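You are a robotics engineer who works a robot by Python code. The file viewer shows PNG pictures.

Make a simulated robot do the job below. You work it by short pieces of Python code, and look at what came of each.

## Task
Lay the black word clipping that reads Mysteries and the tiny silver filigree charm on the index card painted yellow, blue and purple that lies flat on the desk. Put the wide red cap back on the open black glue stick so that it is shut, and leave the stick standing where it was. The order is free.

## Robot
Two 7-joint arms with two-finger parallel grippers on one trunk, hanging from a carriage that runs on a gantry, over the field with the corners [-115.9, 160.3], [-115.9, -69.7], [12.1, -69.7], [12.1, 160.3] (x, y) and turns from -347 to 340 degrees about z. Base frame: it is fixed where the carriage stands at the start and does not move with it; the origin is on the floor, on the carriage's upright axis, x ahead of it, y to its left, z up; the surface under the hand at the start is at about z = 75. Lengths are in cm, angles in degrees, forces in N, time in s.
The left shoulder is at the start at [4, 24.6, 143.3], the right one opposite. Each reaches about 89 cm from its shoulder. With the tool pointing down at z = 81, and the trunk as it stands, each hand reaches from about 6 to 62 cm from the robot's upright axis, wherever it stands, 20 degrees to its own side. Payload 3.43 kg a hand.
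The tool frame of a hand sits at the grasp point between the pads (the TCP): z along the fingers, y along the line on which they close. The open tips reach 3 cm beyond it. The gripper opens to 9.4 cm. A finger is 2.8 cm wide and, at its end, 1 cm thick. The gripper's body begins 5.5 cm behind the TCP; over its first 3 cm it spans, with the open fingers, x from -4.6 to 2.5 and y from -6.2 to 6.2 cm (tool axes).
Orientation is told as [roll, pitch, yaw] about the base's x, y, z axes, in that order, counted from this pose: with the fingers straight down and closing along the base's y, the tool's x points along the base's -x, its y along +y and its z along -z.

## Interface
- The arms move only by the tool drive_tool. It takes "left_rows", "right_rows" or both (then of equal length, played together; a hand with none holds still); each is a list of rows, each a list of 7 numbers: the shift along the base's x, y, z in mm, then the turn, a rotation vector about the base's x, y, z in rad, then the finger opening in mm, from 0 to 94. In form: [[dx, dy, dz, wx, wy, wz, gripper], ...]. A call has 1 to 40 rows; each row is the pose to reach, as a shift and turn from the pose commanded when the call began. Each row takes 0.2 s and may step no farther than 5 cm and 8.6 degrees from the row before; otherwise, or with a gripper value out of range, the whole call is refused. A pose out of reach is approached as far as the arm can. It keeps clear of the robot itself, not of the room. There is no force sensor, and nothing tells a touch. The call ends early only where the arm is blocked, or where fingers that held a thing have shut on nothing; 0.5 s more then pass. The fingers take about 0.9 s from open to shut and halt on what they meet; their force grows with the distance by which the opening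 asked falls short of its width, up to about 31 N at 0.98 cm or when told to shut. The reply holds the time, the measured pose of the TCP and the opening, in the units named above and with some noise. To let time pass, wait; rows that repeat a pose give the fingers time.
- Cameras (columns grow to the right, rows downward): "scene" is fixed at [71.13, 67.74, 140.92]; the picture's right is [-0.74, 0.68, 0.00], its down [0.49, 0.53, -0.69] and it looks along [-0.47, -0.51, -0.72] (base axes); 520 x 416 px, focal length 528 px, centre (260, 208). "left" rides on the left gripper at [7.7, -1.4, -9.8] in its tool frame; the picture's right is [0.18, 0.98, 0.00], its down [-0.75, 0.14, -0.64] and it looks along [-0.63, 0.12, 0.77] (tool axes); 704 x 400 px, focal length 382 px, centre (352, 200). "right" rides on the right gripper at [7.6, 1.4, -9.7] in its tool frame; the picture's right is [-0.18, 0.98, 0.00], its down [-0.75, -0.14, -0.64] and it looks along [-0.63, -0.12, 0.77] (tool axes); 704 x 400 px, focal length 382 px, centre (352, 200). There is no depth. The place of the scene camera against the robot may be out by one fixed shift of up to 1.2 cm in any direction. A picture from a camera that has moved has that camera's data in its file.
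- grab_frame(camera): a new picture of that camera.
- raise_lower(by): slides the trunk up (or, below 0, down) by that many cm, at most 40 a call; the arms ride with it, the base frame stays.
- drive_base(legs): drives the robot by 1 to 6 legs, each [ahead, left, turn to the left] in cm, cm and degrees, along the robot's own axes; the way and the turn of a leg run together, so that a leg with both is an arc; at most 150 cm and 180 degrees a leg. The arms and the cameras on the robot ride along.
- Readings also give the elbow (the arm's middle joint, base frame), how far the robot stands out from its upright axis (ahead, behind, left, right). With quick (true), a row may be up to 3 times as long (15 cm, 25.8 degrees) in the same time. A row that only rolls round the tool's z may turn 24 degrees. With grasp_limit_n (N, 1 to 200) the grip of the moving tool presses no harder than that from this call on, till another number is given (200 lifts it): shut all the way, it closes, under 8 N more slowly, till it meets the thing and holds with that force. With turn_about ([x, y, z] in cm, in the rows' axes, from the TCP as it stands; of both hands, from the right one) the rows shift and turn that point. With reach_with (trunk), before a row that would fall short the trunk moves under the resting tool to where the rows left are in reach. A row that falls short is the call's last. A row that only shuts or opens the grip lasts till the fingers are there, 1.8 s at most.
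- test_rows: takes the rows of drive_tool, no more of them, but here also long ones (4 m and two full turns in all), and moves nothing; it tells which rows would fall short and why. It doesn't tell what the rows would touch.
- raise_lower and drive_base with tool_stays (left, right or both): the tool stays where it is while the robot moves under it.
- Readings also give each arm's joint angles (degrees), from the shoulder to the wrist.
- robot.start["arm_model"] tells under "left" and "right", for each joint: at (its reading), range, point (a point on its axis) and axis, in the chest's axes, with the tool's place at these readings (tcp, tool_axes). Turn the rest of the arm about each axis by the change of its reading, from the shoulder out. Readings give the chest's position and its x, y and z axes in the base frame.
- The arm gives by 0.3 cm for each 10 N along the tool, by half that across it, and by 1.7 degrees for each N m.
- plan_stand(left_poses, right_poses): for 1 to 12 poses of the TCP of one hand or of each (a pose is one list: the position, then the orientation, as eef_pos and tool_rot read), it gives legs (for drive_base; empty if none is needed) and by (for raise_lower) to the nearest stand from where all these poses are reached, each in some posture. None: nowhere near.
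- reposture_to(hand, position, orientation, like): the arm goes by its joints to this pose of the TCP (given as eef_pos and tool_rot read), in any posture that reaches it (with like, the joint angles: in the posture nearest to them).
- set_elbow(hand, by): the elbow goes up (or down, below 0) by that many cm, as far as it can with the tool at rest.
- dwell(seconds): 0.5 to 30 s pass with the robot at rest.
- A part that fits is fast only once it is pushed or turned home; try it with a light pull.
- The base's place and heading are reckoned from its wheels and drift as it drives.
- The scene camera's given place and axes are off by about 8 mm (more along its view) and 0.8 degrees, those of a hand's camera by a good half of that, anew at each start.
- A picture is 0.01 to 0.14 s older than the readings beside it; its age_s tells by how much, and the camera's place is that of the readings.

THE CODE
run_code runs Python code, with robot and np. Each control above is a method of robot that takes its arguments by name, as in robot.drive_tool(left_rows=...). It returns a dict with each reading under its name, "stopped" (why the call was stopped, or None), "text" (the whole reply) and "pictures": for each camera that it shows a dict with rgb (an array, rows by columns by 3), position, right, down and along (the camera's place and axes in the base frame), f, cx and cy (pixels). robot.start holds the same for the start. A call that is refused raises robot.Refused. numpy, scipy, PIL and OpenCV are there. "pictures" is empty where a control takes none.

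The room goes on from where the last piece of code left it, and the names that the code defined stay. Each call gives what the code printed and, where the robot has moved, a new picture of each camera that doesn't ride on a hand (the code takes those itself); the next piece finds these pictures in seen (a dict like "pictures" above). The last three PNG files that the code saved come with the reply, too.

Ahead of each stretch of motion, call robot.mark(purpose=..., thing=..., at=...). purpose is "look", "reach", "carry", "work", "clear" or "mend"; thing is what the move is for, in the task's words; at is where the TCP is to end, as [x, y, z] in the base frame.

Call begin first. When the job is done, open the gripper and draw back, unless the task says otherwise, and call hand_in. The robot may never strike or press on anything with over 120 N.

Request:
begin()

```text
The code runs in /workdir/runs/start0.
clock: 0.0
left_eef_pos: [37.67, 45.25, 97.52]
left_tool_rot: [0.0, 0.0, 0.0]
left_finger_gap: 9.4
left_joint angles: [0.5, 1.6, 29.9, 105.0, 4.0, -106.3, -33.8]
left_elbow: [7.13, 26.98, 109.58]
right_eef_pos: [38.48, 7.66, 104.28]
right_tool_rot: [0.0, 0.0, 0.0]
right_finger_gap: 9.4
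right_joint angles: [14.4, -9.6, -45.7, 96.4, 9.5, -113.5, 37.6]
right_elbow: [14.59, -16.65, 111.72]
trunk travel left (down, up): [-66.6, 11.5]
robot x, y, heading: [-0.25, 0.31, 0.0]
stands out: [43.8, 9.4, 51.4, 31.2]
chest position: [0.05, -0.06, 143.25]
chest axes: [[1.0, 0.0, 0.0], [0.0, 1.0, 0.0], [0.0, 0.0, 1.0]]
at 0 s; pictures: scene
```

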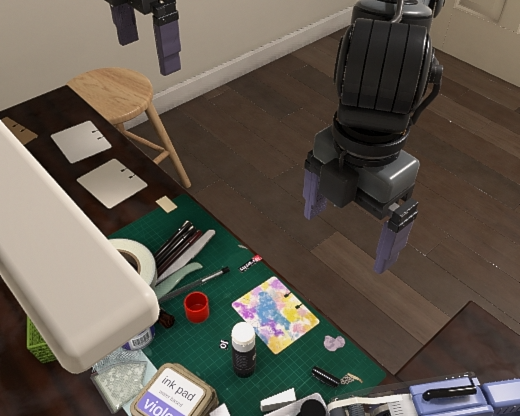

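```python
from PIL import Image
import json
print(robot.start.keys())
print(robot.start['arm_model'])
P={}
for c in ['scene','left','right']:
    r=robot.grab_frame(camera=c)
    p=r['pictures'][c]; P[c]=p
    print(c,{k:v for k,v in p.items() if k!='rgb'})
    im=Image.fromarray(p['rgb'])
    im.resize((im.width*2,im.height*2),Image.LANCZOS).save(c+'0.png')
```

```text
dict_keys(['stopped', 'text', 'clock', 'left_eef_pos', 'left_tool_rot', 'left_finger_gap', 'left_joint angles', 'left_elbow', 'right_eef_pos', 'right_tool_rot', 'right_finger_gap', 'right_joint angles', 'right_elbow', 'trunk travel left (down, up)', 'robot x, y, heading', 'stands out', 'chest position', 'chest axes', 'pictures', 'arm_model'])
{'left': {'at': [0.52, 1.61, 29.92, 105.04, 4.04, -106.33, -33.82], 'range': [[-66.0, 170.0], [-23.0, 147.0], [-147.0, 147.0], [2.0, 144.0], [-84.0, 84.0], [-115.0, 115.0], [-172.0, 172.0]], 'point': [[4.0, 17.32, 0.0], [4.0, 24.62, 0.0], [4.09, 24.9, -10.16], [7.01, 27.13, -33.8], [31.37, 41.04, -28.86], [37.6, 45.21, -26.66], [37.6, 45.21, -32.16]], 'axis': [[0.0, -1.0, 0.0], [1.0, 0.0, 0.009], [-0.009, -0.0281, 0.9996], [0.499, -0.8664, -0.0198], [-0.2336, -0.1565, 0.9597], [0.5566, -0.8308, 0.0], [0.0001, 0.0, 1.0]], 'slides': [False, False, False, False, False, False, False], 'tcp': [37.6, 45.21, -45.66], 'tool_axes': [[-1.0, 0.0, 0.0001], [0.0, 1.0, 0.0], [-0.0001, 0.0, -1.0]]}, 'right': {'at': [14.44, -9.61, -45.7, 96.37, 9.53, -113.54, 37.61], 'range': [[-66.0, 170.0], [-23.0, 147.0], [-147.0, 147.0], [2.0, 144.0], [-84.0, 84.0], [-115.0, 115.0], [-172.0, 172.0]], 'point': [[4.0, -17.32, 0.0], [4.0, -24.62, 0.0], [6.5, -22.92, -9.7], [14.35, -16.76, -31.44], [32.75, 3.33, -23.16], [38.43, 7.71, -20.03], [38.43, 7.71, -25.53]], 'axis': [[0.0, -1.0, 0.0], [-0.9684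, 0.0, -0.2493], [0.2458, 0.1669, -0.9548], [0.7222, -0.6886, 0.0656], [0.3161, 0.2442, -0.9168], [0.6103, -0.7922, -0.0006], [-0.0002, 0.0006, -1.0]], 'slides': [False, False, False, False, False, False, False], 'tcp': [38.43, 7.72, -39.03], 'tool_axes': [[-1.0, -0.0001, 0.0002], [-0.0001, 1.0, 0.0006], [-0.0002, 0.0006, -1.0]]}}
scene {'position': array([ 71.13,  67.74, 140.92]), 'right': array([-0.7371,  0.6758,  0.    ]), 'down': array([ 0.4893,  0.5336, -0.6898]), 'along': array([-0.4662, -0.5085, -0.724 ]), 'f': 528.0, 'cx': 260.0, 'cy': 208.0, 'age_s': 0.102}
left {'position': array([ 29.92,  43.74, 107.44]), 'right': array([-1.845e-01,  9.828e-01,  1.000e-04]), 'down': array([0.7536, 0.1414, 0.6419]), 'along': array([ 0.6309,  0.1185, -0.7668]), 'f': 381.5, 'cx': 352.0, 'cy': 200.0, 'age_s': 0.032}
right {'position': array([ 30.84,   9.06, 113.91]), 'right': array([1.841e-01, 9.829e-01, 3.000e-04]), 'down': array([ 0.7529, -0.1412,  0.6428]), 'along': array([ 0.632 , -0.1181, -0.766 ]), 'f': 381.5, 'cx': 352.0, 'cy': 200.0, 'age_s': 0.021}
at 0 s; pictures: scene0.png, left0.png, right0.png
```

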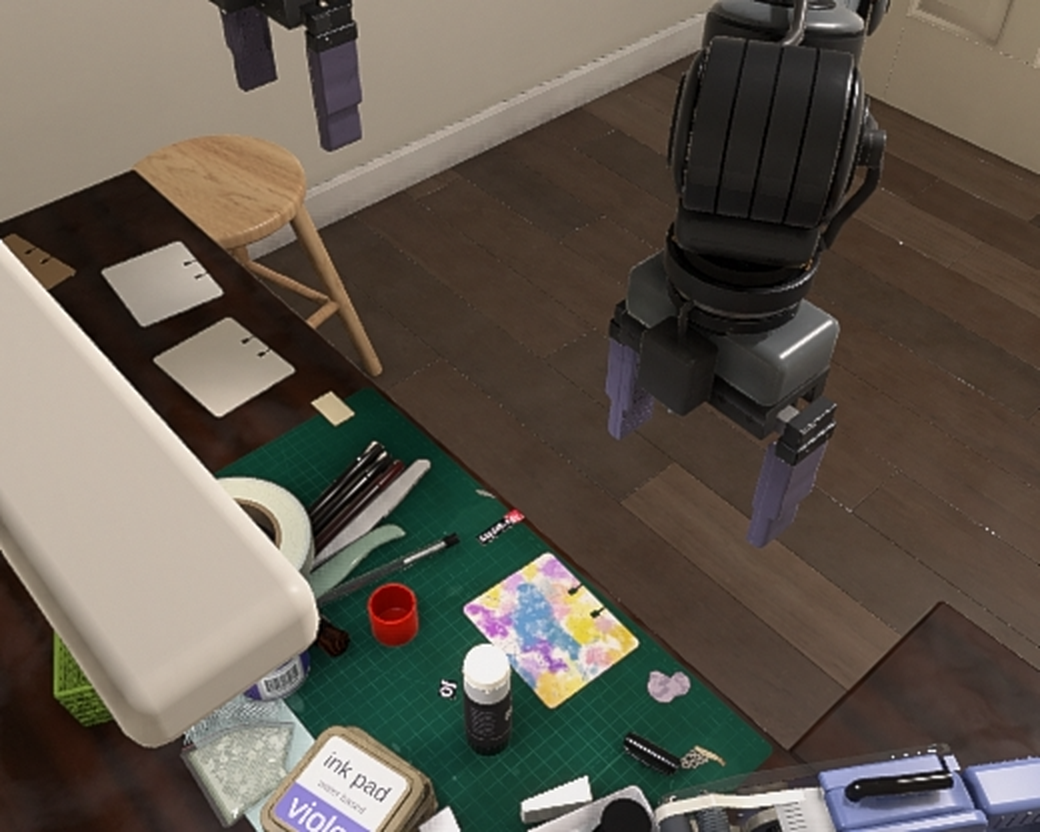

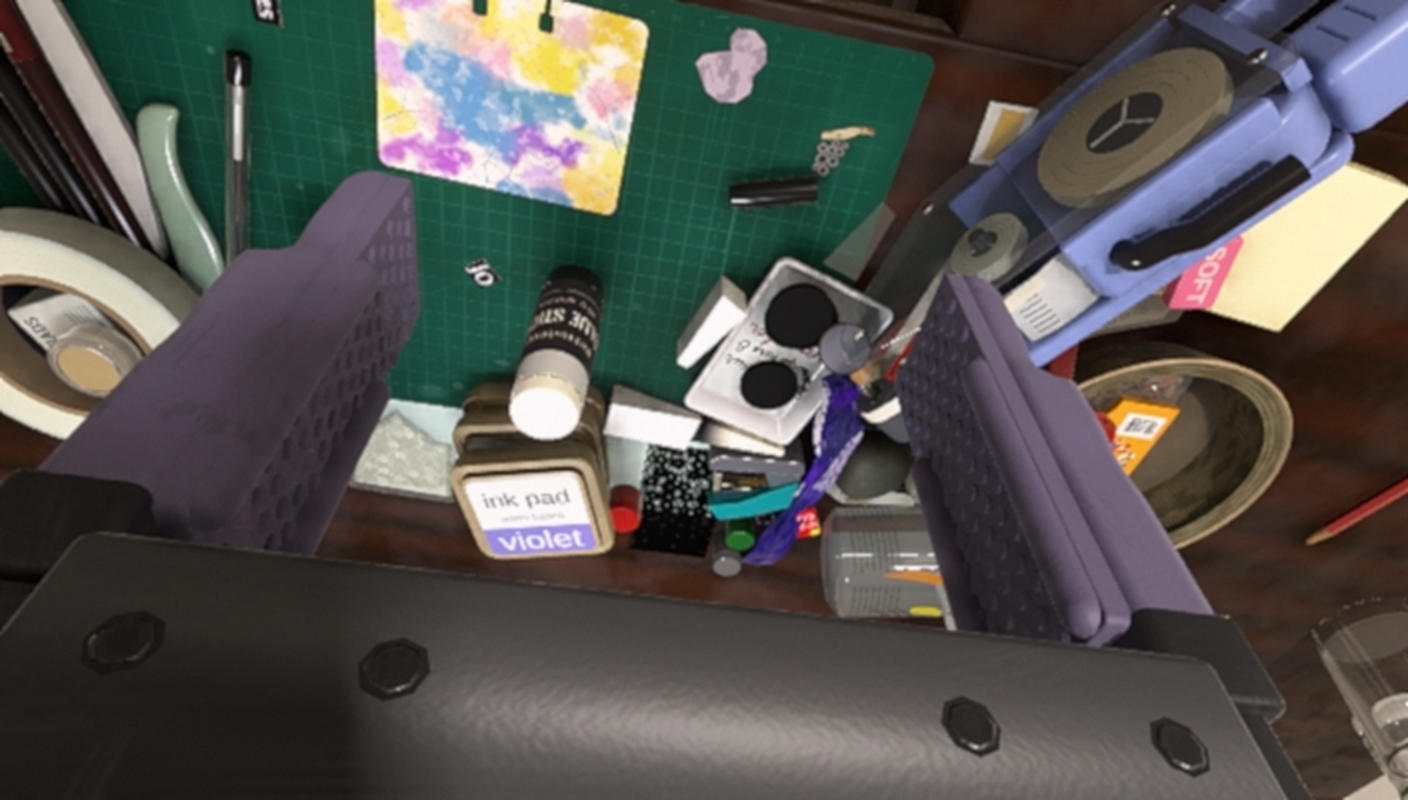

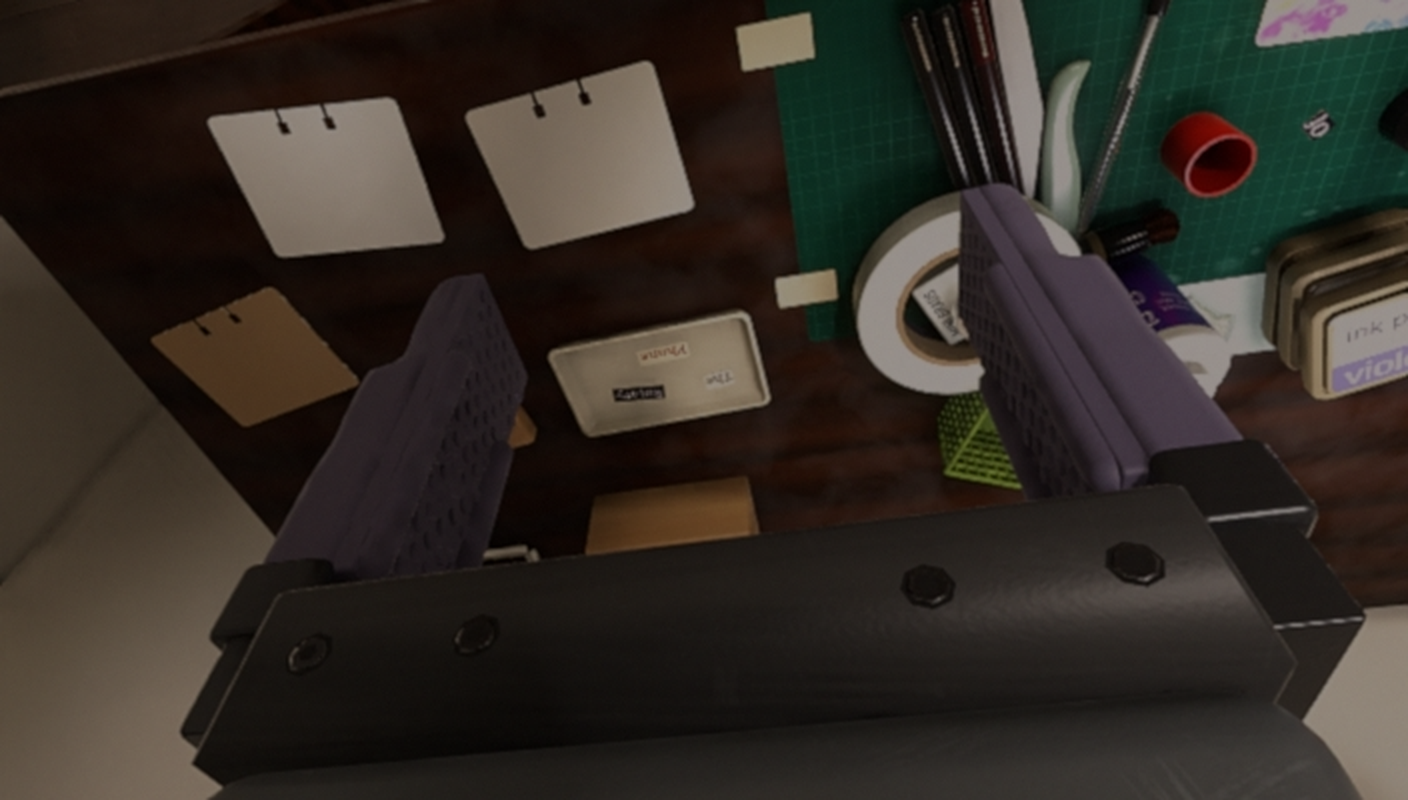

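```python
def grab(c,n=1):
    ims=[]
    for i in range(n):
        p=robot.grab_frame(camera=c)['pictures'][c]
        ims.append(p['rgb'].astype(np.float32))
    p=dict(p); p['rgb']=np.clip(np.mean(ims,0)+0.5,0,255).astype(np.uint8)
    return p
def ray(p,u,v):
    d=p['along']+p['right']*(u-p['cx'])/p['f']+p['down']*(v-p['cy'])/p['f']
    return np.array(p['position'],float),d/np.linalg.norm(d)
def onz(p,u,v,z):
    o,d=ray(p,u,v); return o+d*(z-o[2])/d[2]
def proj(p,X):
    d=np.array(X,float)-p['position']
    return np.array([p['cx']+p['f']*(d@p['right'])/(d@p['along']),p['cy']+p['f']*(d@p['down'])/(d@p['along'])]).T
def tri(obs):
    A=np.zeros((3,3));b=np.zeros(3)
    for p,u,v in obs:
        o,d=ray(p,u,v);M=np.eye(3)-np.outer(d,d);A+=M;b+=M@o
    X=np.linalg.solve(A,b)
    return X,[float(np.linalg.norm(np.cross(X-ray(p,u,v)[0],ray(p,u,v)[1]))) for p,u,v in obs]
from PIL import ImageDraw
def crop(p,box,s,name,gain=1.0,grid=10,marks=None,gamma=1.0):
    a=np.clip(((p['rgb']/255.)**gamma)*255*gain,0,255).astype(np.uint8)
    im=Image.fromarray(a).crop(box).resize(((box[2]-box[0])*s,(box[3]-box[1])*s),Image.BICUBIC)
    d=ImageDraw.Draw(im)
    if grid:
        for u in range((box[0]//grid+1)*grid,box[2],grid):
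            d.line([((u-box[0])*s,0),((u-box[0])*s,6)],fill='yellow'); d.text(((u-box[0])*s+2,6),str(u),fill='yellow')
        for v in range((box[1]//grid+1)*grid,box[3],grid):
            d.line([(0,(v-box[1])*s),(6,(v-box[1])*s)],fill='yellow'); d.text((8,(v-box[1])*s-4),str(v),fill='yellow')
    if marks is not None:
        for m in marks:
            x,y=(m[0]-box[0])*s,(m[1]-box[1])*s
            d.ellipse([x-1.5,y-1.5,x+1.5,y+1.5],fill='cyan')
    im.save(name)
for c in ['scene','left','right']:
    P[c]=grab(c,6)
S0,L0,R0=P['scene'],P['left'],P['right']
crop(S0,(170,230,290,330),9,'a.png')
crop(S0,(280,320,400,410),9,'b.png')
crop(L0,(330,0,480,120),8,'c.png')
```

```text
at 0 s; pictures: a.png, b.png, c.png
```

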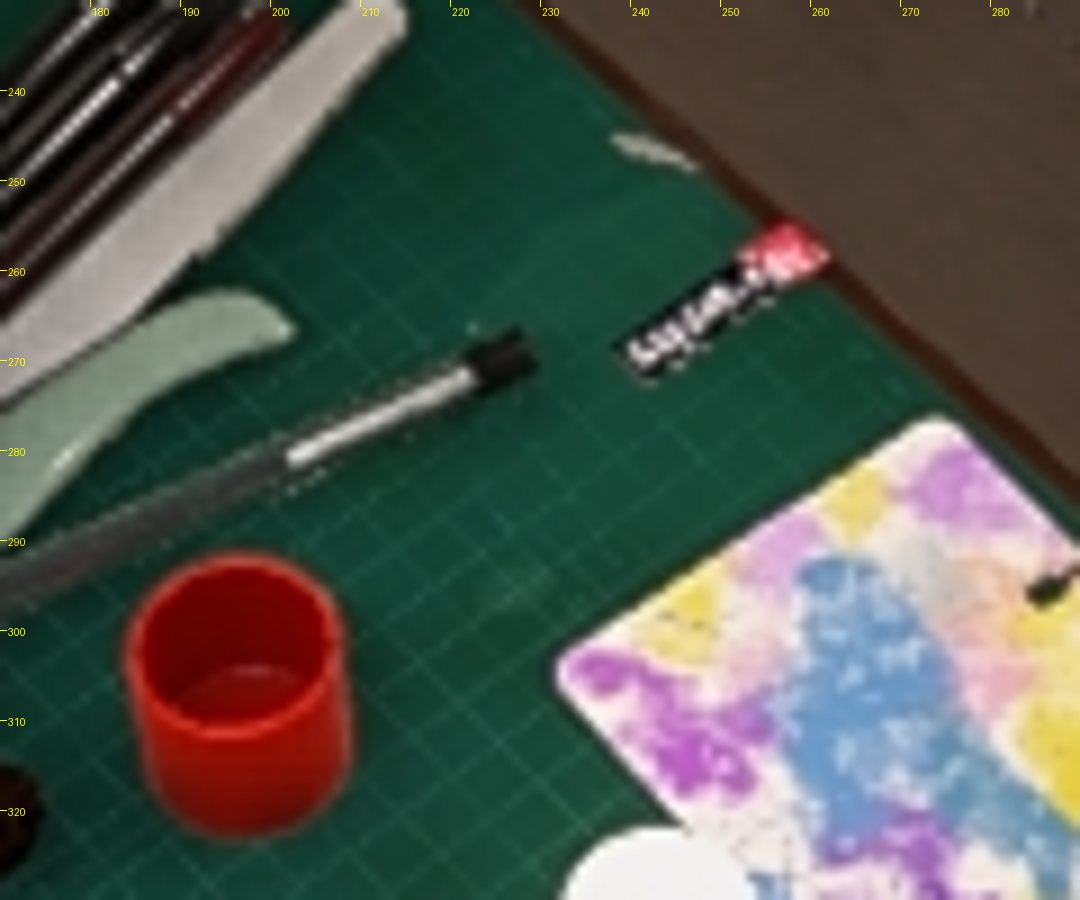

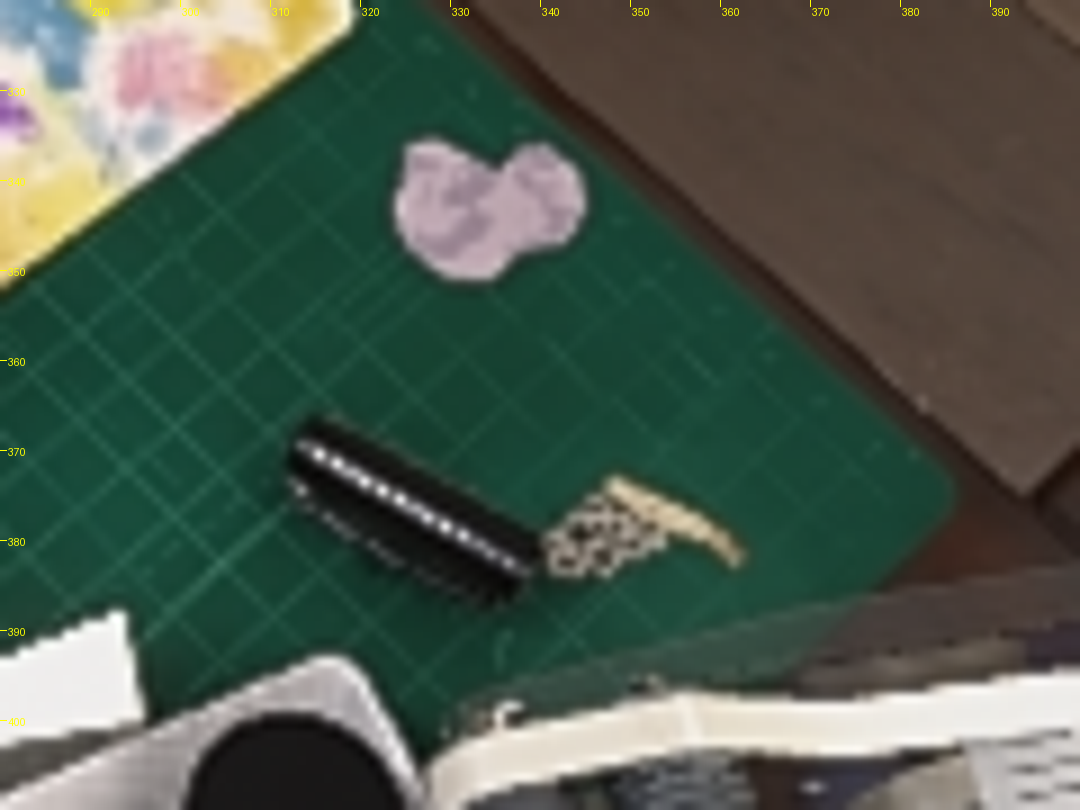

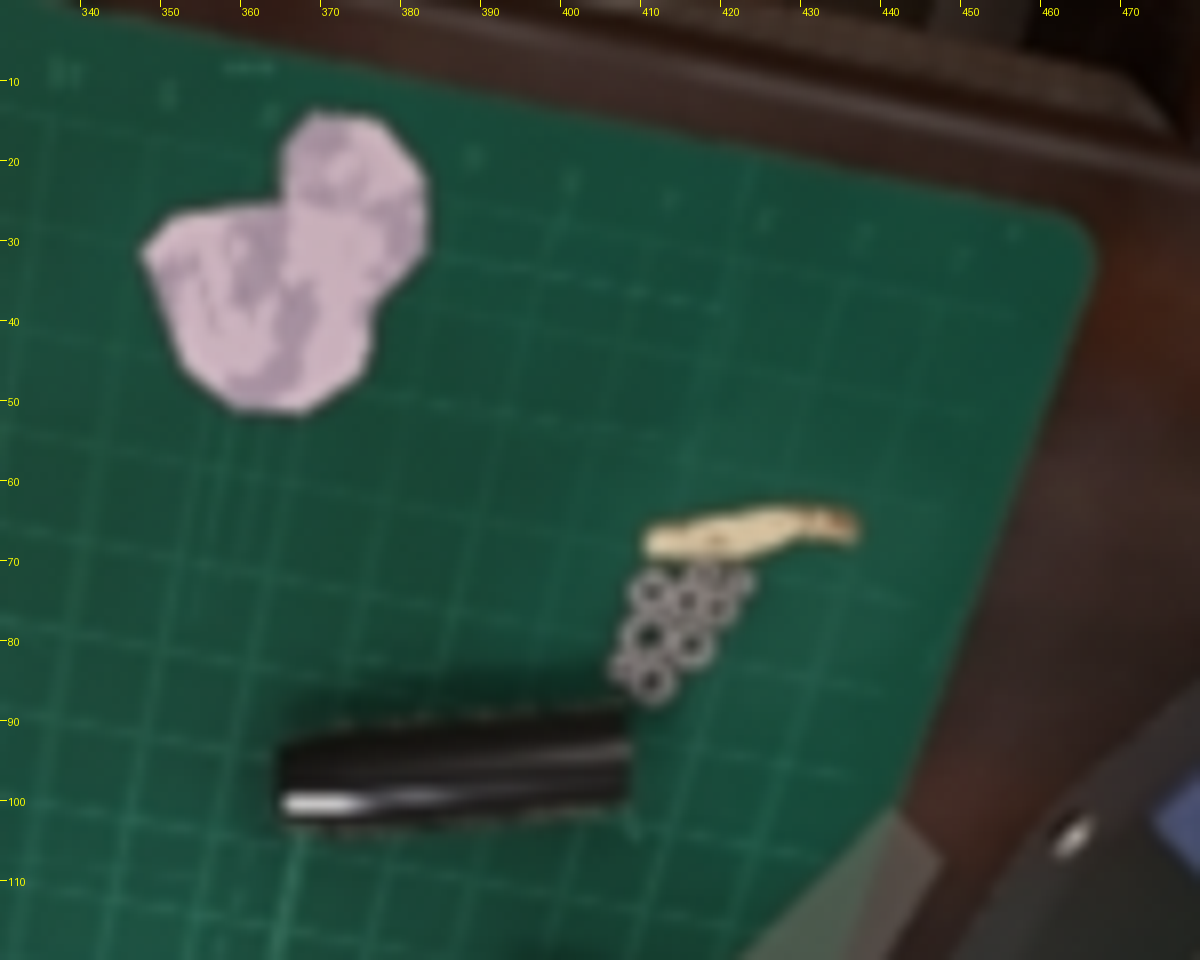

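```python
crop(S0,(205,270,335,390),8,'a.png')
crop(L0,(110,0,340,230),5,'b.png',grid=20)
crop(R0,(540,0,704,130),7,'c.png',gain=1.8)
```

```text
at 0 s; pictures: a.png, b.png, c.png
```

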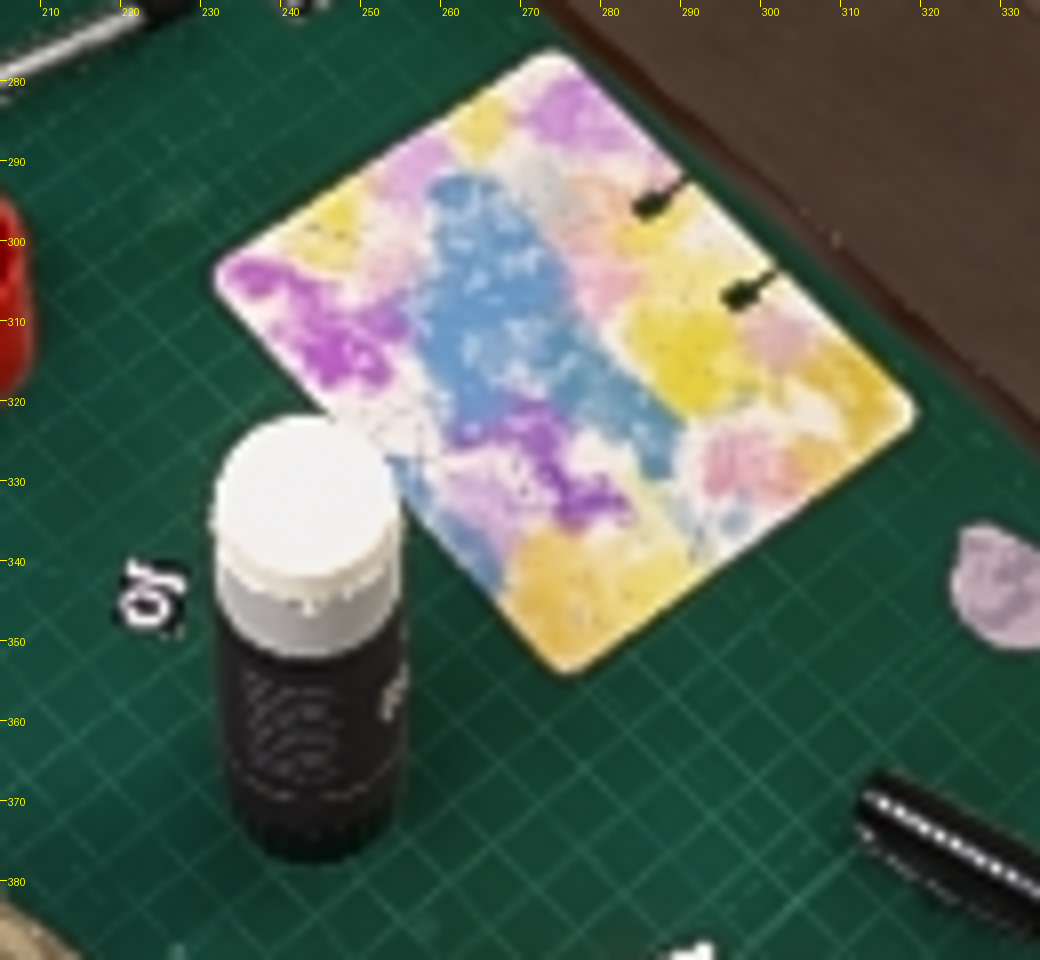

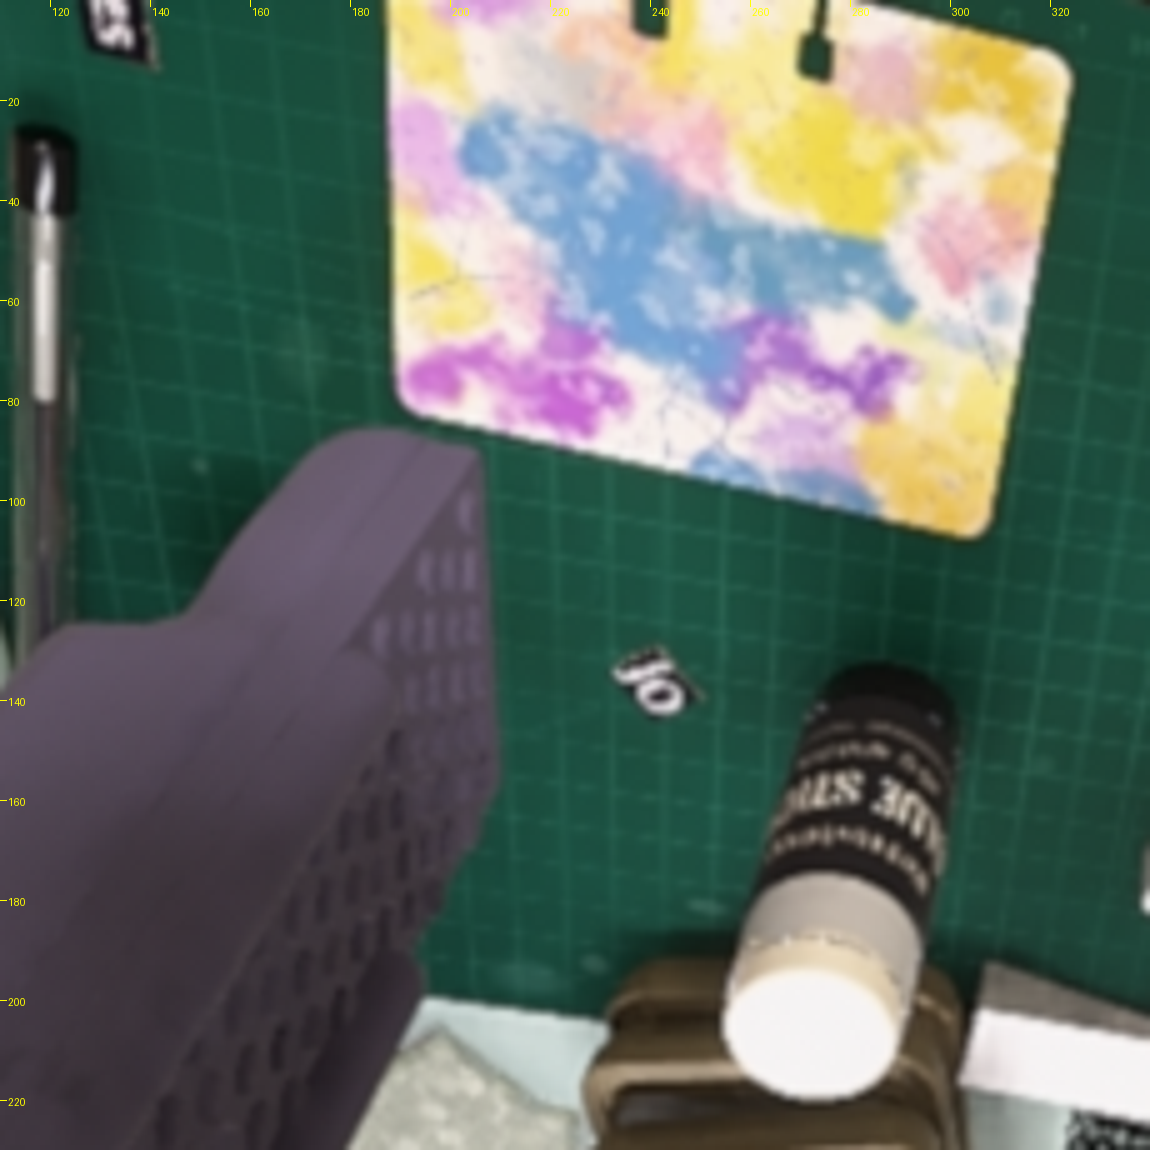

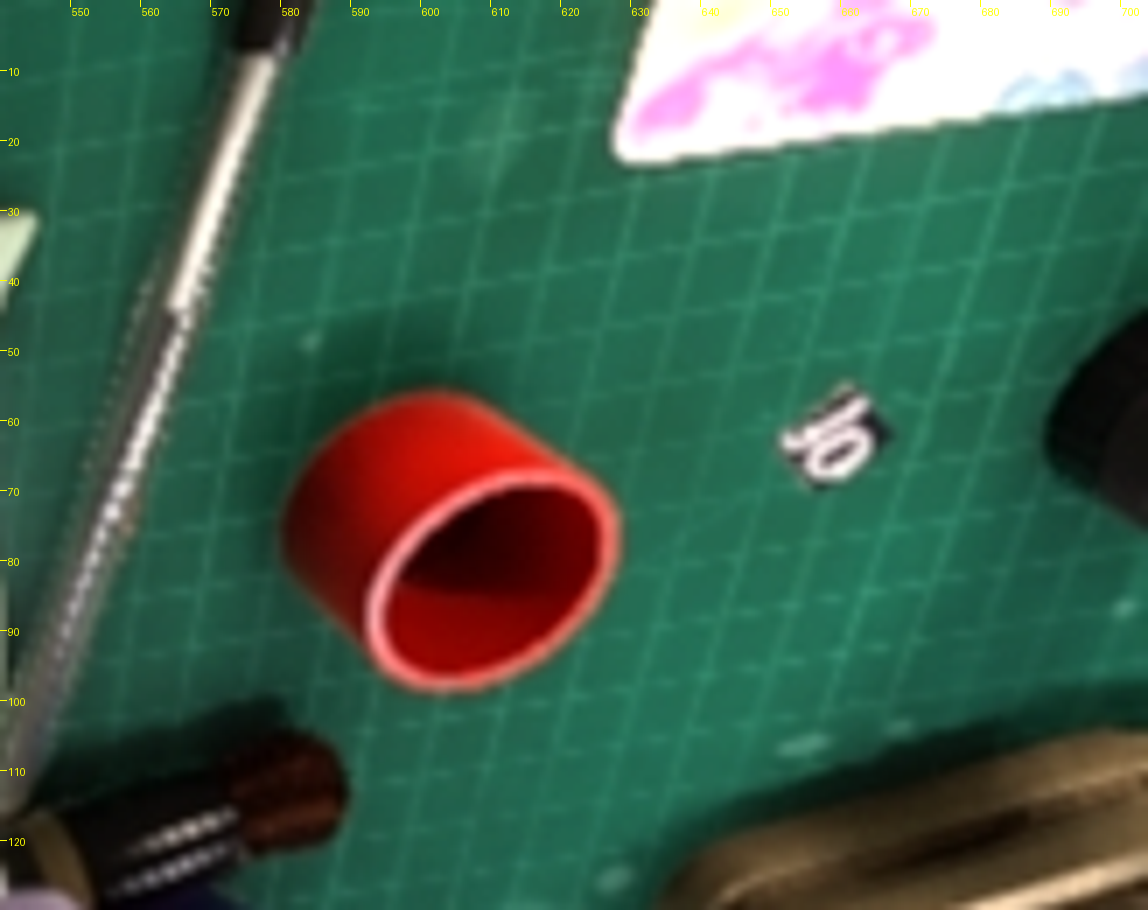

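```python
np.set_printoptions(precision=2,suppress=True)
pts={'of':[(S0,223.8,345.8),(L0,242.5,138.6),(R0,659.8,65.3)],
'cardA':[(S0,230.8,303.6),(L0,189.2,81.8),(R0,626.5,24.3)],
'cardB':[(S0,275.6,355.5),(L0,307.4,108.6)],
'cardC':[(S0,320.8,321.6),(L0,325.4,10.6)],
'hole2':[(S0,297.3,307),(L0,273.2,11.4)],
'speck':[(L0,150,93),(R0,584.3,48.7)],
'speck2':[(L0,251,181),(R0,700.4,86.7)],
'gold_l':[(S0,347.6,373.4),(L0,410.5,67.8)],
'gold_r':[(S0,362.4,382.4),(L0,437.2,66)],
'gluetop':[(S0,243.2,332),(L0,272.2,206.5)],
'captop':[(S0,196,301.6),(R0,610.3,82.8)],
'penwhite':[(S0,202,280.9),(L0,118.8,80),(R0,565,44.5)],
}
for k,o in pts.items():
    X,e=tri(o); print(k,X,np.round(e,2),[onz(p,u,v,75.2)[:2] for p,u,v in o])
    if len(o)==3: print('   LR',tri(o[1:]))
for k,(u,v) in dict(clip_a=(238,268.5),clip_b=(242.3,272.5),clip_c=(262.3,258.4),clip_d=(257.8,254.5),edge1=(230,230.5),edge2=(290,283.5),edge3=(394,375.5),mat1=(226,230),mat2=(290,286.5),cardD=(274.2,275),sliver=(242.5,246.5),charm=(346.5,379.5)).items():
    print(k,onz(S0,u,v,75.2))
for k,(u,v) in dict(charm=(414.5,78),clip_a=(127,10),clip_b=(141.5,13.6),mat=(350,3.6),mat2=(460,26),edge=(480,21),edge2=(390,1.5)).items():
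    print(k,onz(L0,u,v,75.2))
```

```text
of [50.51 37.2  75.49] [0.49 0.3  0.26] [array([50.2 , 37.53]), array([50.76, 36.84]), array([50.91, 37.32])]
   LR (array([50.57, 36.94, 75.67]), [0.08963483307222238, 0.08963483307223073])
cardA [45.53 32.73 75.73] [0.55 0.29 0.37] [array([45.05, 32.96]), array([45.82, 32.23]), array([46.07, 32.91])]
   LR (array([45.66, 32.46, 75.85]), [0.14570018798374096, 0.1457001879837486])
cardB [46.14 43.07 75.43] [0.42 0.42] [array([45.95, 43.4 ]), array([46.45, 42.68])]
cardC [37.72 43.54 75.24] [0.44 0.44] [array([37.55, 43.94]), array([37.93, 43.14])]
hole2 [38.5  39.61 75.43] [0.45 0.45] [array([38.28, 39.96]), array([38.74, 39.15])]
speck [47.31 29.01 75.87] [0.13 0.13] [array([47.53, 28.71]), array([47.74, 29.4 ])]
speck2 [51.77 38.58 79.78] [0.31 0.31] [array([55.84, 37.74]), array([54.17, 42.3 ])]
gold_l [40.87 51.32 75.09] [0.43 0.43] [array([40.7 , 51.72]), array([41.05, 50.92])]
gold_r [40.35 53.49 75.  ] [0.38 0.38] [array([40.23, 53.85]), array([40.48, 53.11])]
gluetop [50.33 41.57 84.58] [0.41 0.41] [array([46.81, 37.72]), array([59.02, 40.13])]
captop [49.94 30.96 78.45] [0.28 0.28] [array([48.6 , 29.24]), array([51.95, 32.8 ])]
penwhite [46.22 27.08 76.25] [0.47 0.26 0.32] [array([45.65, 26.9 ]), array([46.78, 26.21]), array([46.96, 27.45])]
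   LR (array([46.31, 26.84, 76.39]), [0.13737909787797103, 0.13737909787795538])
clip_a [40.08 28.82 75.2 ]
clip_b [40.09 29.85 75.2 ]
clip_c [35.96 29.91 75.2 ]
clip_d [35.95 28.85 75.2 ]
edge1 [35.93 22.02 75.2 ]
edge2 [36.13 36.28 75.2 ]
edge3 [36.41 56.05 75.2 ]
mat1 [36.35 21.49 75.2 ]
mat2 [36.52 36.67 75.2 ]
cardD [36.8  33.52 75.2 ]
sliver [36.66 25.98 75.2 ]
charm [41.46 52.18 75.2 ]
charm [41.85 51.51 75.2 ]
clip_a [40.73 27.97 75.2 ]
clip_b [40.8  29.03 75.2 ]
mat [37.09 44.93 75.2 ]
mat2 [37.07 53.85 75.2 ]
edge [36.42 55.27 75.2 ]
edge2 [36.38 47.92 75.2 ]
at 0 s; pictures: none, as the robot has not moved
```

```python
import cv2
def ortho(p,x0,x1,y0,y1,z,s,name=None,gain=1.0,polys=None,step=1):
    # columns: +y, rows: +x
    xs=x0+(np.arange(int((x1-x0)*s))+0.5)/s; ys=y0+(np.arange(int((y1-y0)*s))+0.5)/s
    Y,X=np.meshgrid(ys,xs)
    uv=proj(p,np.stack([X.ravel(),Y.ravel(),np.full(X.size,z)],1))-0.5
    im=cv2.remap(p['rgb'],uv[:,0].reshape(X.shape).astype(np.float32),uv[:,1].reshape(X.shape).astype(np.float32),cv2.INTER_CUBIC)
    im=np.clip(im*float(gain),0,255).astype(np.uint8)
    if name:
        I=Image.fromarray(im);d=ImageDraw.Draw(I)
        for x in np.arange(np.ceil(x0),x1,step):
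            d.line([(0,(x-x0)*s),(8,(x-x0)*s)],fill='yellow');d.text((10,(x-x0)*s-5),'x%g'%x,fill='yellow')
            for y in np.arange(np.ceil(y0),y1,step): d.point([((y-y0)*s,(x-x0)*s)],fill='yellow')
        for y in np.arange(np.ceil(y0),y1,step):
            d.line([((y-y0)*s,0),((y-y0)*s,8)],fill='yellow');d.text(((y-y0)*s-8,10),'y%g'%y,fill='yellow')
        for pl in (polys or []):
            q=[((a[1]-y0)*s,(a[0]-x0)*s) for a in pl]; d.line(q+[q[0]],fill='cyan')
        I.save(name)
    return im
ortho(L0,35,49,44,60,75.5,70,'a.png')
crop(L0,(100,70,230,290),5,'b.png',gain=1.6)
crop(L0,(430,120,610,330),5,'c.png',gain=1.6)
```

```text
at 0 s; pictures: a.png, b.png, c.png
```

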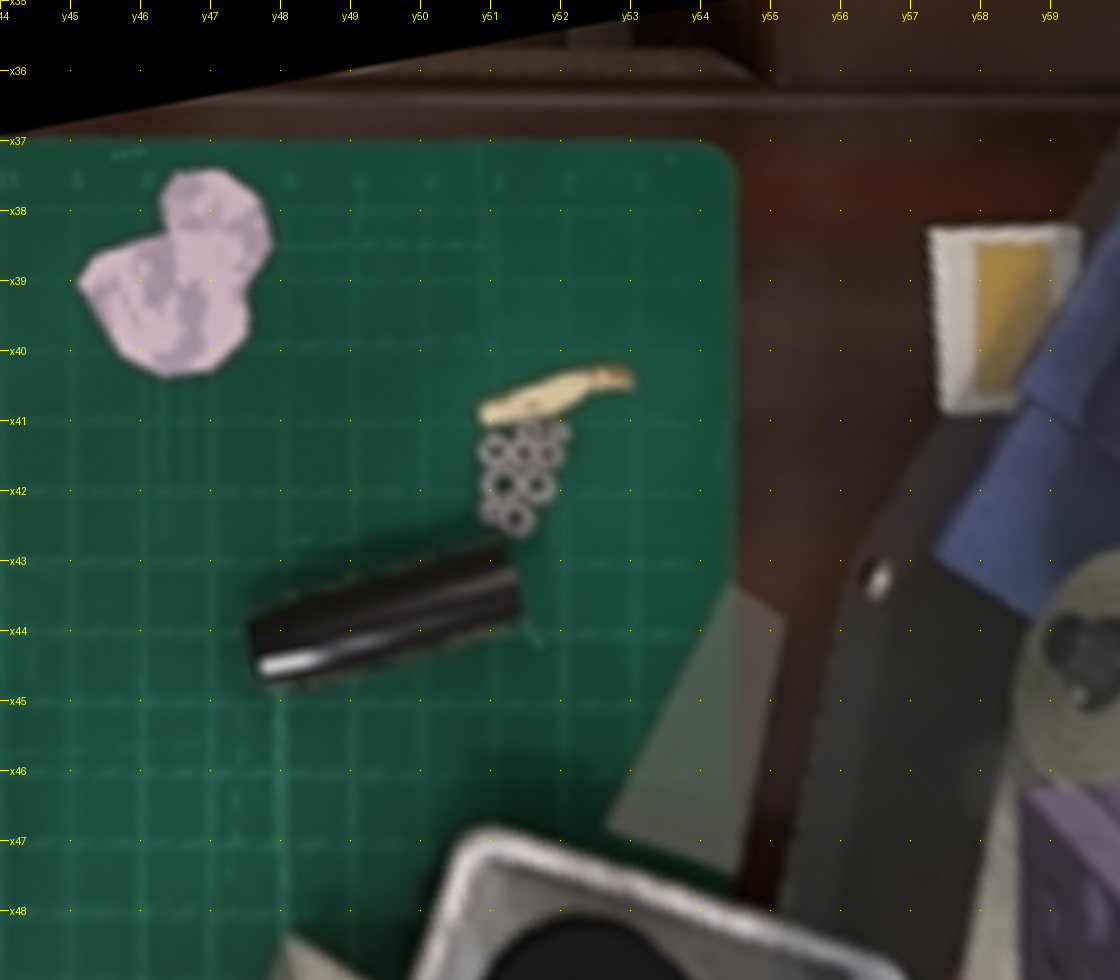

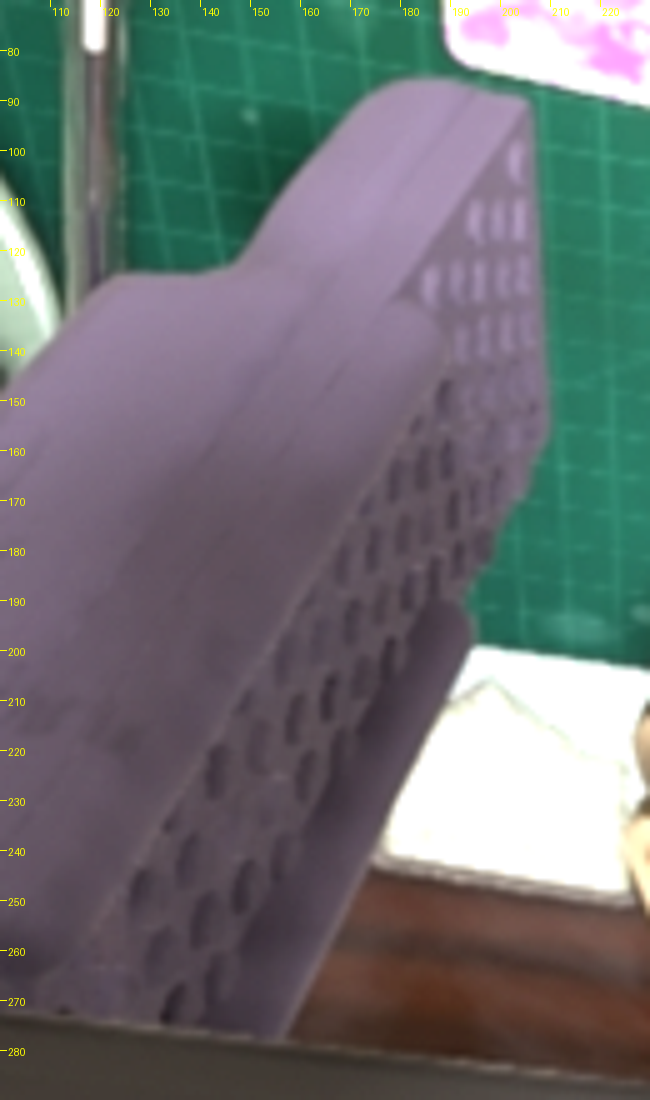

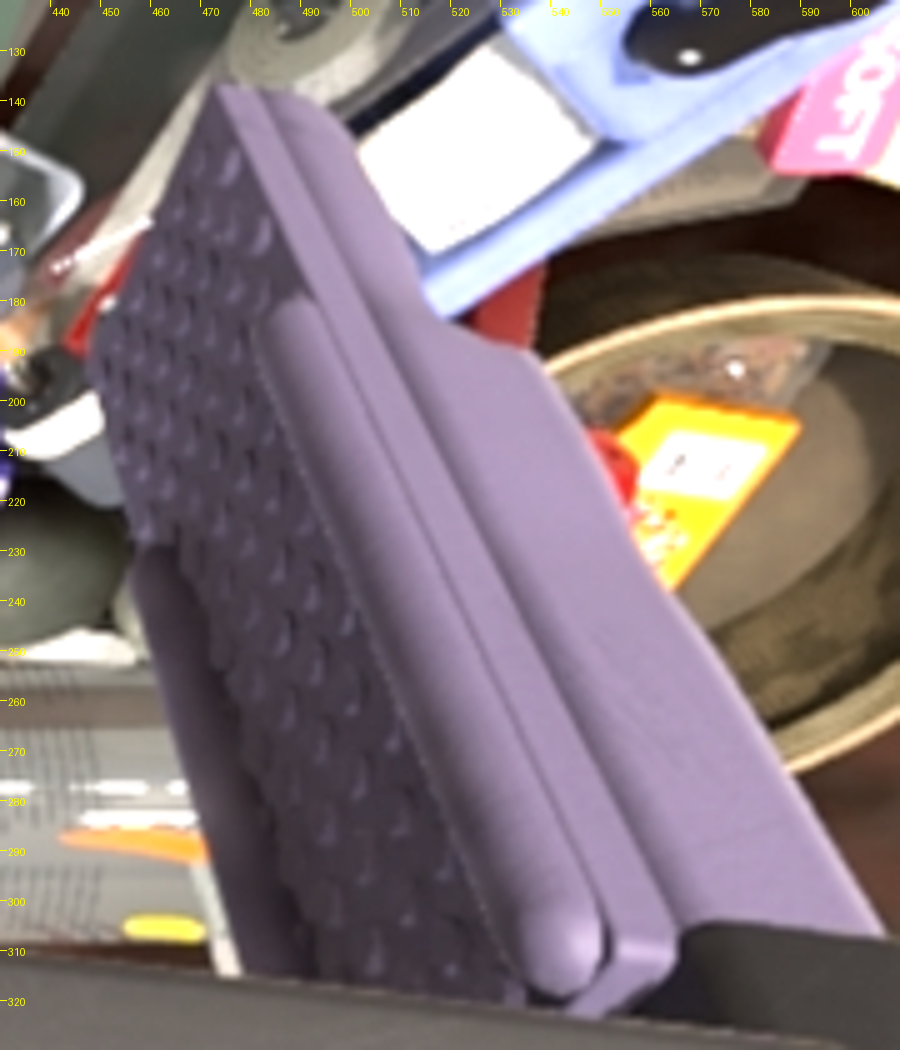

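```python
from scipy.spatial.transform import Rotation as Rot
from scipy.optimize import least_squares
R_0=np.diag([-1.,1,-1])
def toolR(rpy): return Rot.from_euler('xyz',rpy,degrees=True).as_matrix()@R_0
r=robot.grab_frame(camera='left'); print(r['text']); print(r.keys())
acc=[]
for i in range(10):
    r=robot.grab_frame(camera='left'); acc.append(r['pictures']['left']['position'])
print(np.array(acc))
def incam_tool(p,pos,rpy):
    R=toolR(rpy); q=dict(p)
    q['position']=R.T@(p['position']-np.array(pos)); 
    for k in ['right','down','along']: q[k]=R.T@p[k]
    return q
q=incam_tool(L0,robot.start['left_eef_pos'],[0,0,0]); print(q['position'])
for (u,v,y) in [(206,89.5,-4.7),(210,157,-4.7),(473.3,136.6,4.7),(447,192,4.7)]:
    o,d=ray(q,u,v); print(o+d*(y-o[1])/d[1], o+d*(3-o[2])/d[2])
q=incam_tool(R0,robot.start['right_eef_pos'],[0,0,0]); print(q['position'])
crop(R0,(150,120,290,300),5,'b.png',gain=2.8)
crop(R0,(460,80,620,260),5,'c.png',gain=2.8)
```

```text
taken
dict_keys(['stopped', 'text', 'taken', 'pictures'])
[[ 29.92  43.74 107.44]
 [ 29.92  43.74 107.44]
 [ 29.92  43.74 107.44]
 [ 29.92  43.74 107.44]
 [ 29.92  43.74 107.44]
 [ 29.92  43.74 107.44]
 [ 29.92  43.74 107.44]
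 [ 29.92  43.74 107.44]
 [ 29.92  43.74 107.44]
 [ 29.92  43.74 107.44]]
[ 7.75 -1.51 -9.92]
[ 2.59 -4.7   0.26] [ 1.2  -5.56  3.  ]
[ 0.3  -4.7   0.25] [-1.71 -5.56  3.  ]
[0.94 4.7  3.39] [1.14 4.52 3.  ]
[-2.06  4.7   3.53] [-1.67  4.46  3.  ]
[ 7.64  1.4  -9.63]
at 0 s; pictures: b.png, c.png
```

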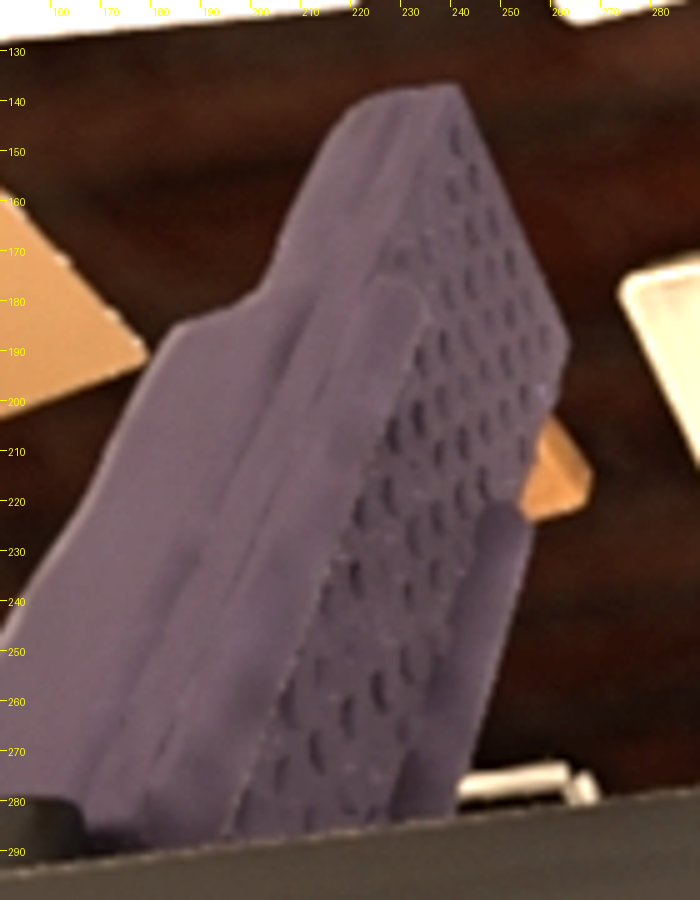

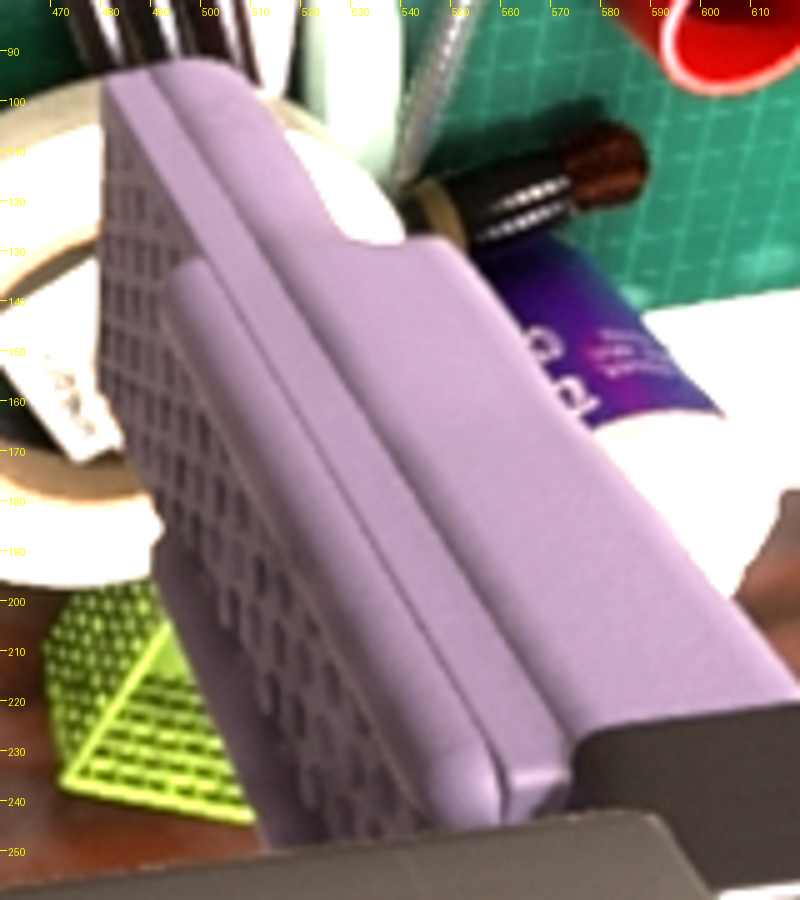

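```python
crop(S0,(310,350,520,416),6,'a.png',gain=1.3)
crop(L0,(410,0,704,220),4,'b.png',gain=1.4,grid=20)
for o in [[(S0,352,396),(L0,464,104)],[(S0,336,399),(L0,464,104)],[(S0,471,378),(L0,584,4)],[(S0,471,378),(L0,629,28)]]:
    print(tri(o))
```

```text
(array([42.99, 55.18, 77.16]), [0.8056550096750467, 0.8056550096750614])
(array([43.85, 54.68, 76.48]), [1.7688427077394793, 1.7688427077394937])
(array([32.52, 62.26, 78.31]), [1.5635832952231028, 1.563583295223114])
(array([33.52, 63.24, 81.26]), [0.48393946362066576, 0.48393946362068613])
at 0 s; pictures: a.png, b.png
```

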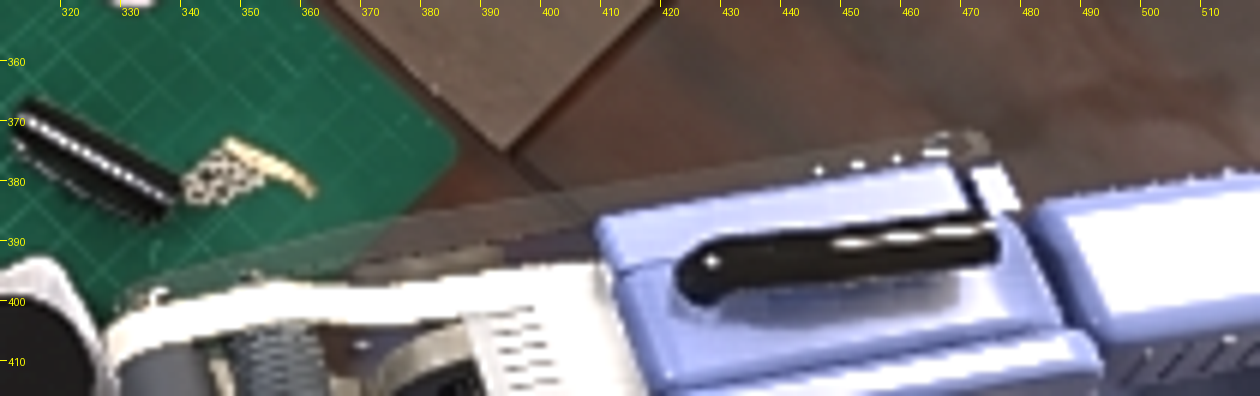

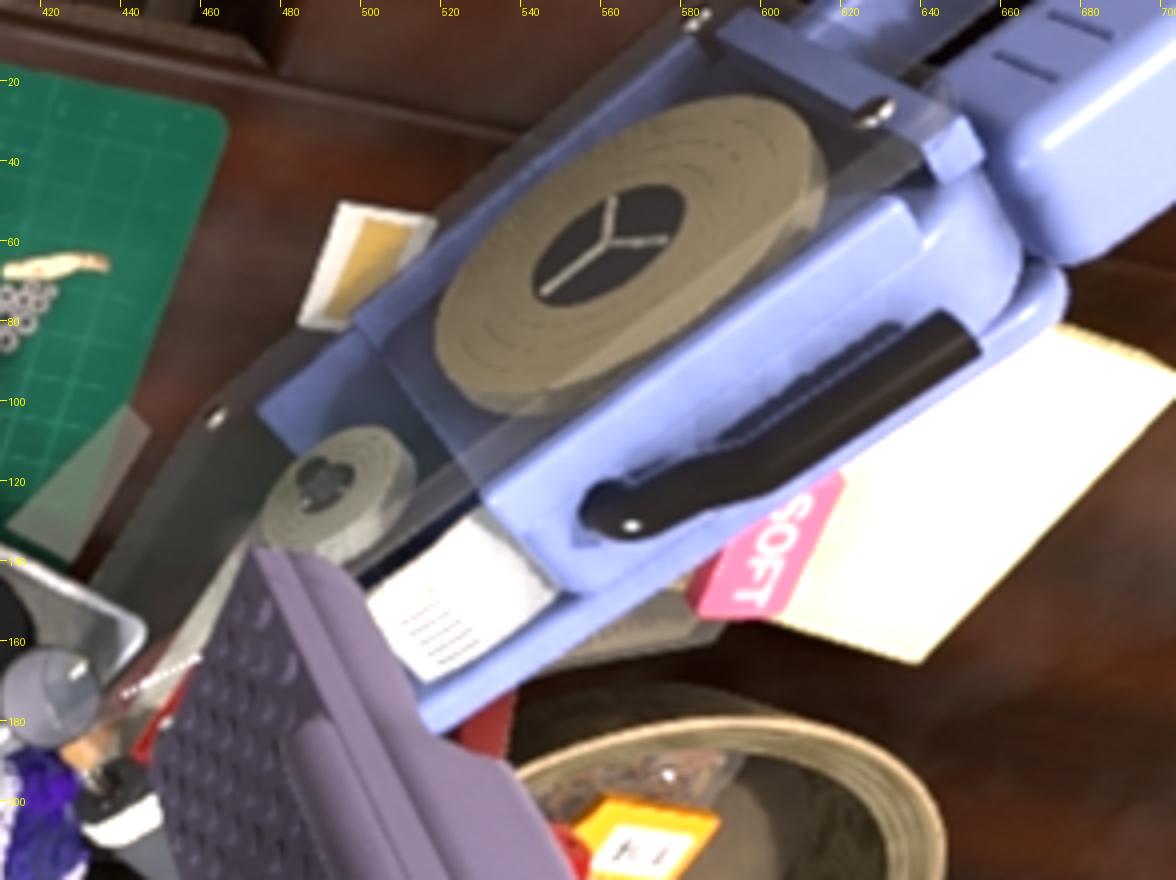

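```python
L0c=dict(L0); L0c['position']=L0['position']+np.array([-0.26,0.53,0])
for o in [[(S0,409,386),(L0c,532,124)],[(S0,428.5,393.5),(L0c,568,131)],[(S0,474,385),(L0c,646,78)],[(S0,468,377),(L0c,635,49.5)],[(S0,465,375),(L0c,629,28)],[(S0,352,396),(L0c,464,104)],[(S0,388,403),(L0c,501,149)]]:
    print(tri(o))
for z in [78,80,82,84]:
    print(z,[onz(S0,u,v,z)[:2] for u,v in [(330,398),(375,385),(420,378),(470,371)]])
```

```text
(array([40.36, 59.38, 83.09]), [0.030722511586062404, 0.030722511586041765])
(array([39.99, 61.51, 84.04]), [0.03290516380545554, 0.03290516380546302])
(array([35.52, 64.34, 84.12]), [0.14132308747631678, 0.14132308747629554])
(array([34.36, 63.33, 82.95]), [0.04555480728891704, 0.04555480728891973])
(array([33.53, 62.92, 81.73]), [0.06325971128578996, 0.06325971128580235])
(array([42.85, 55.43, 77.25]), [1.0958621725331132, 1.0958621725331363])
(array([43.27, 58.78, 82.02]), [0.10490353681656511, 0.10490353681657492])
78 [array([46.03, 53.06]), array([40.65, 55.72]), array([35.75, 58.97]), array([30.28, 62.7 ])]
80 [array([46.83, 53.52]), array([41.62, 56.11]), array([36.87, 59.25]), array([31.58, 62.86])]
82 [array([47.63, 53.99]), array([42.59, 56.49]), array([38.  , 59.53]), array([32.88, 63.02])]
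84 [array([48.42, 54.46]), array([43.56, 56.87]), array([39.12, 59.8 ]), array([34.17, 63.18])]
at 0 s; pictures: none, as the robot has not moved
```

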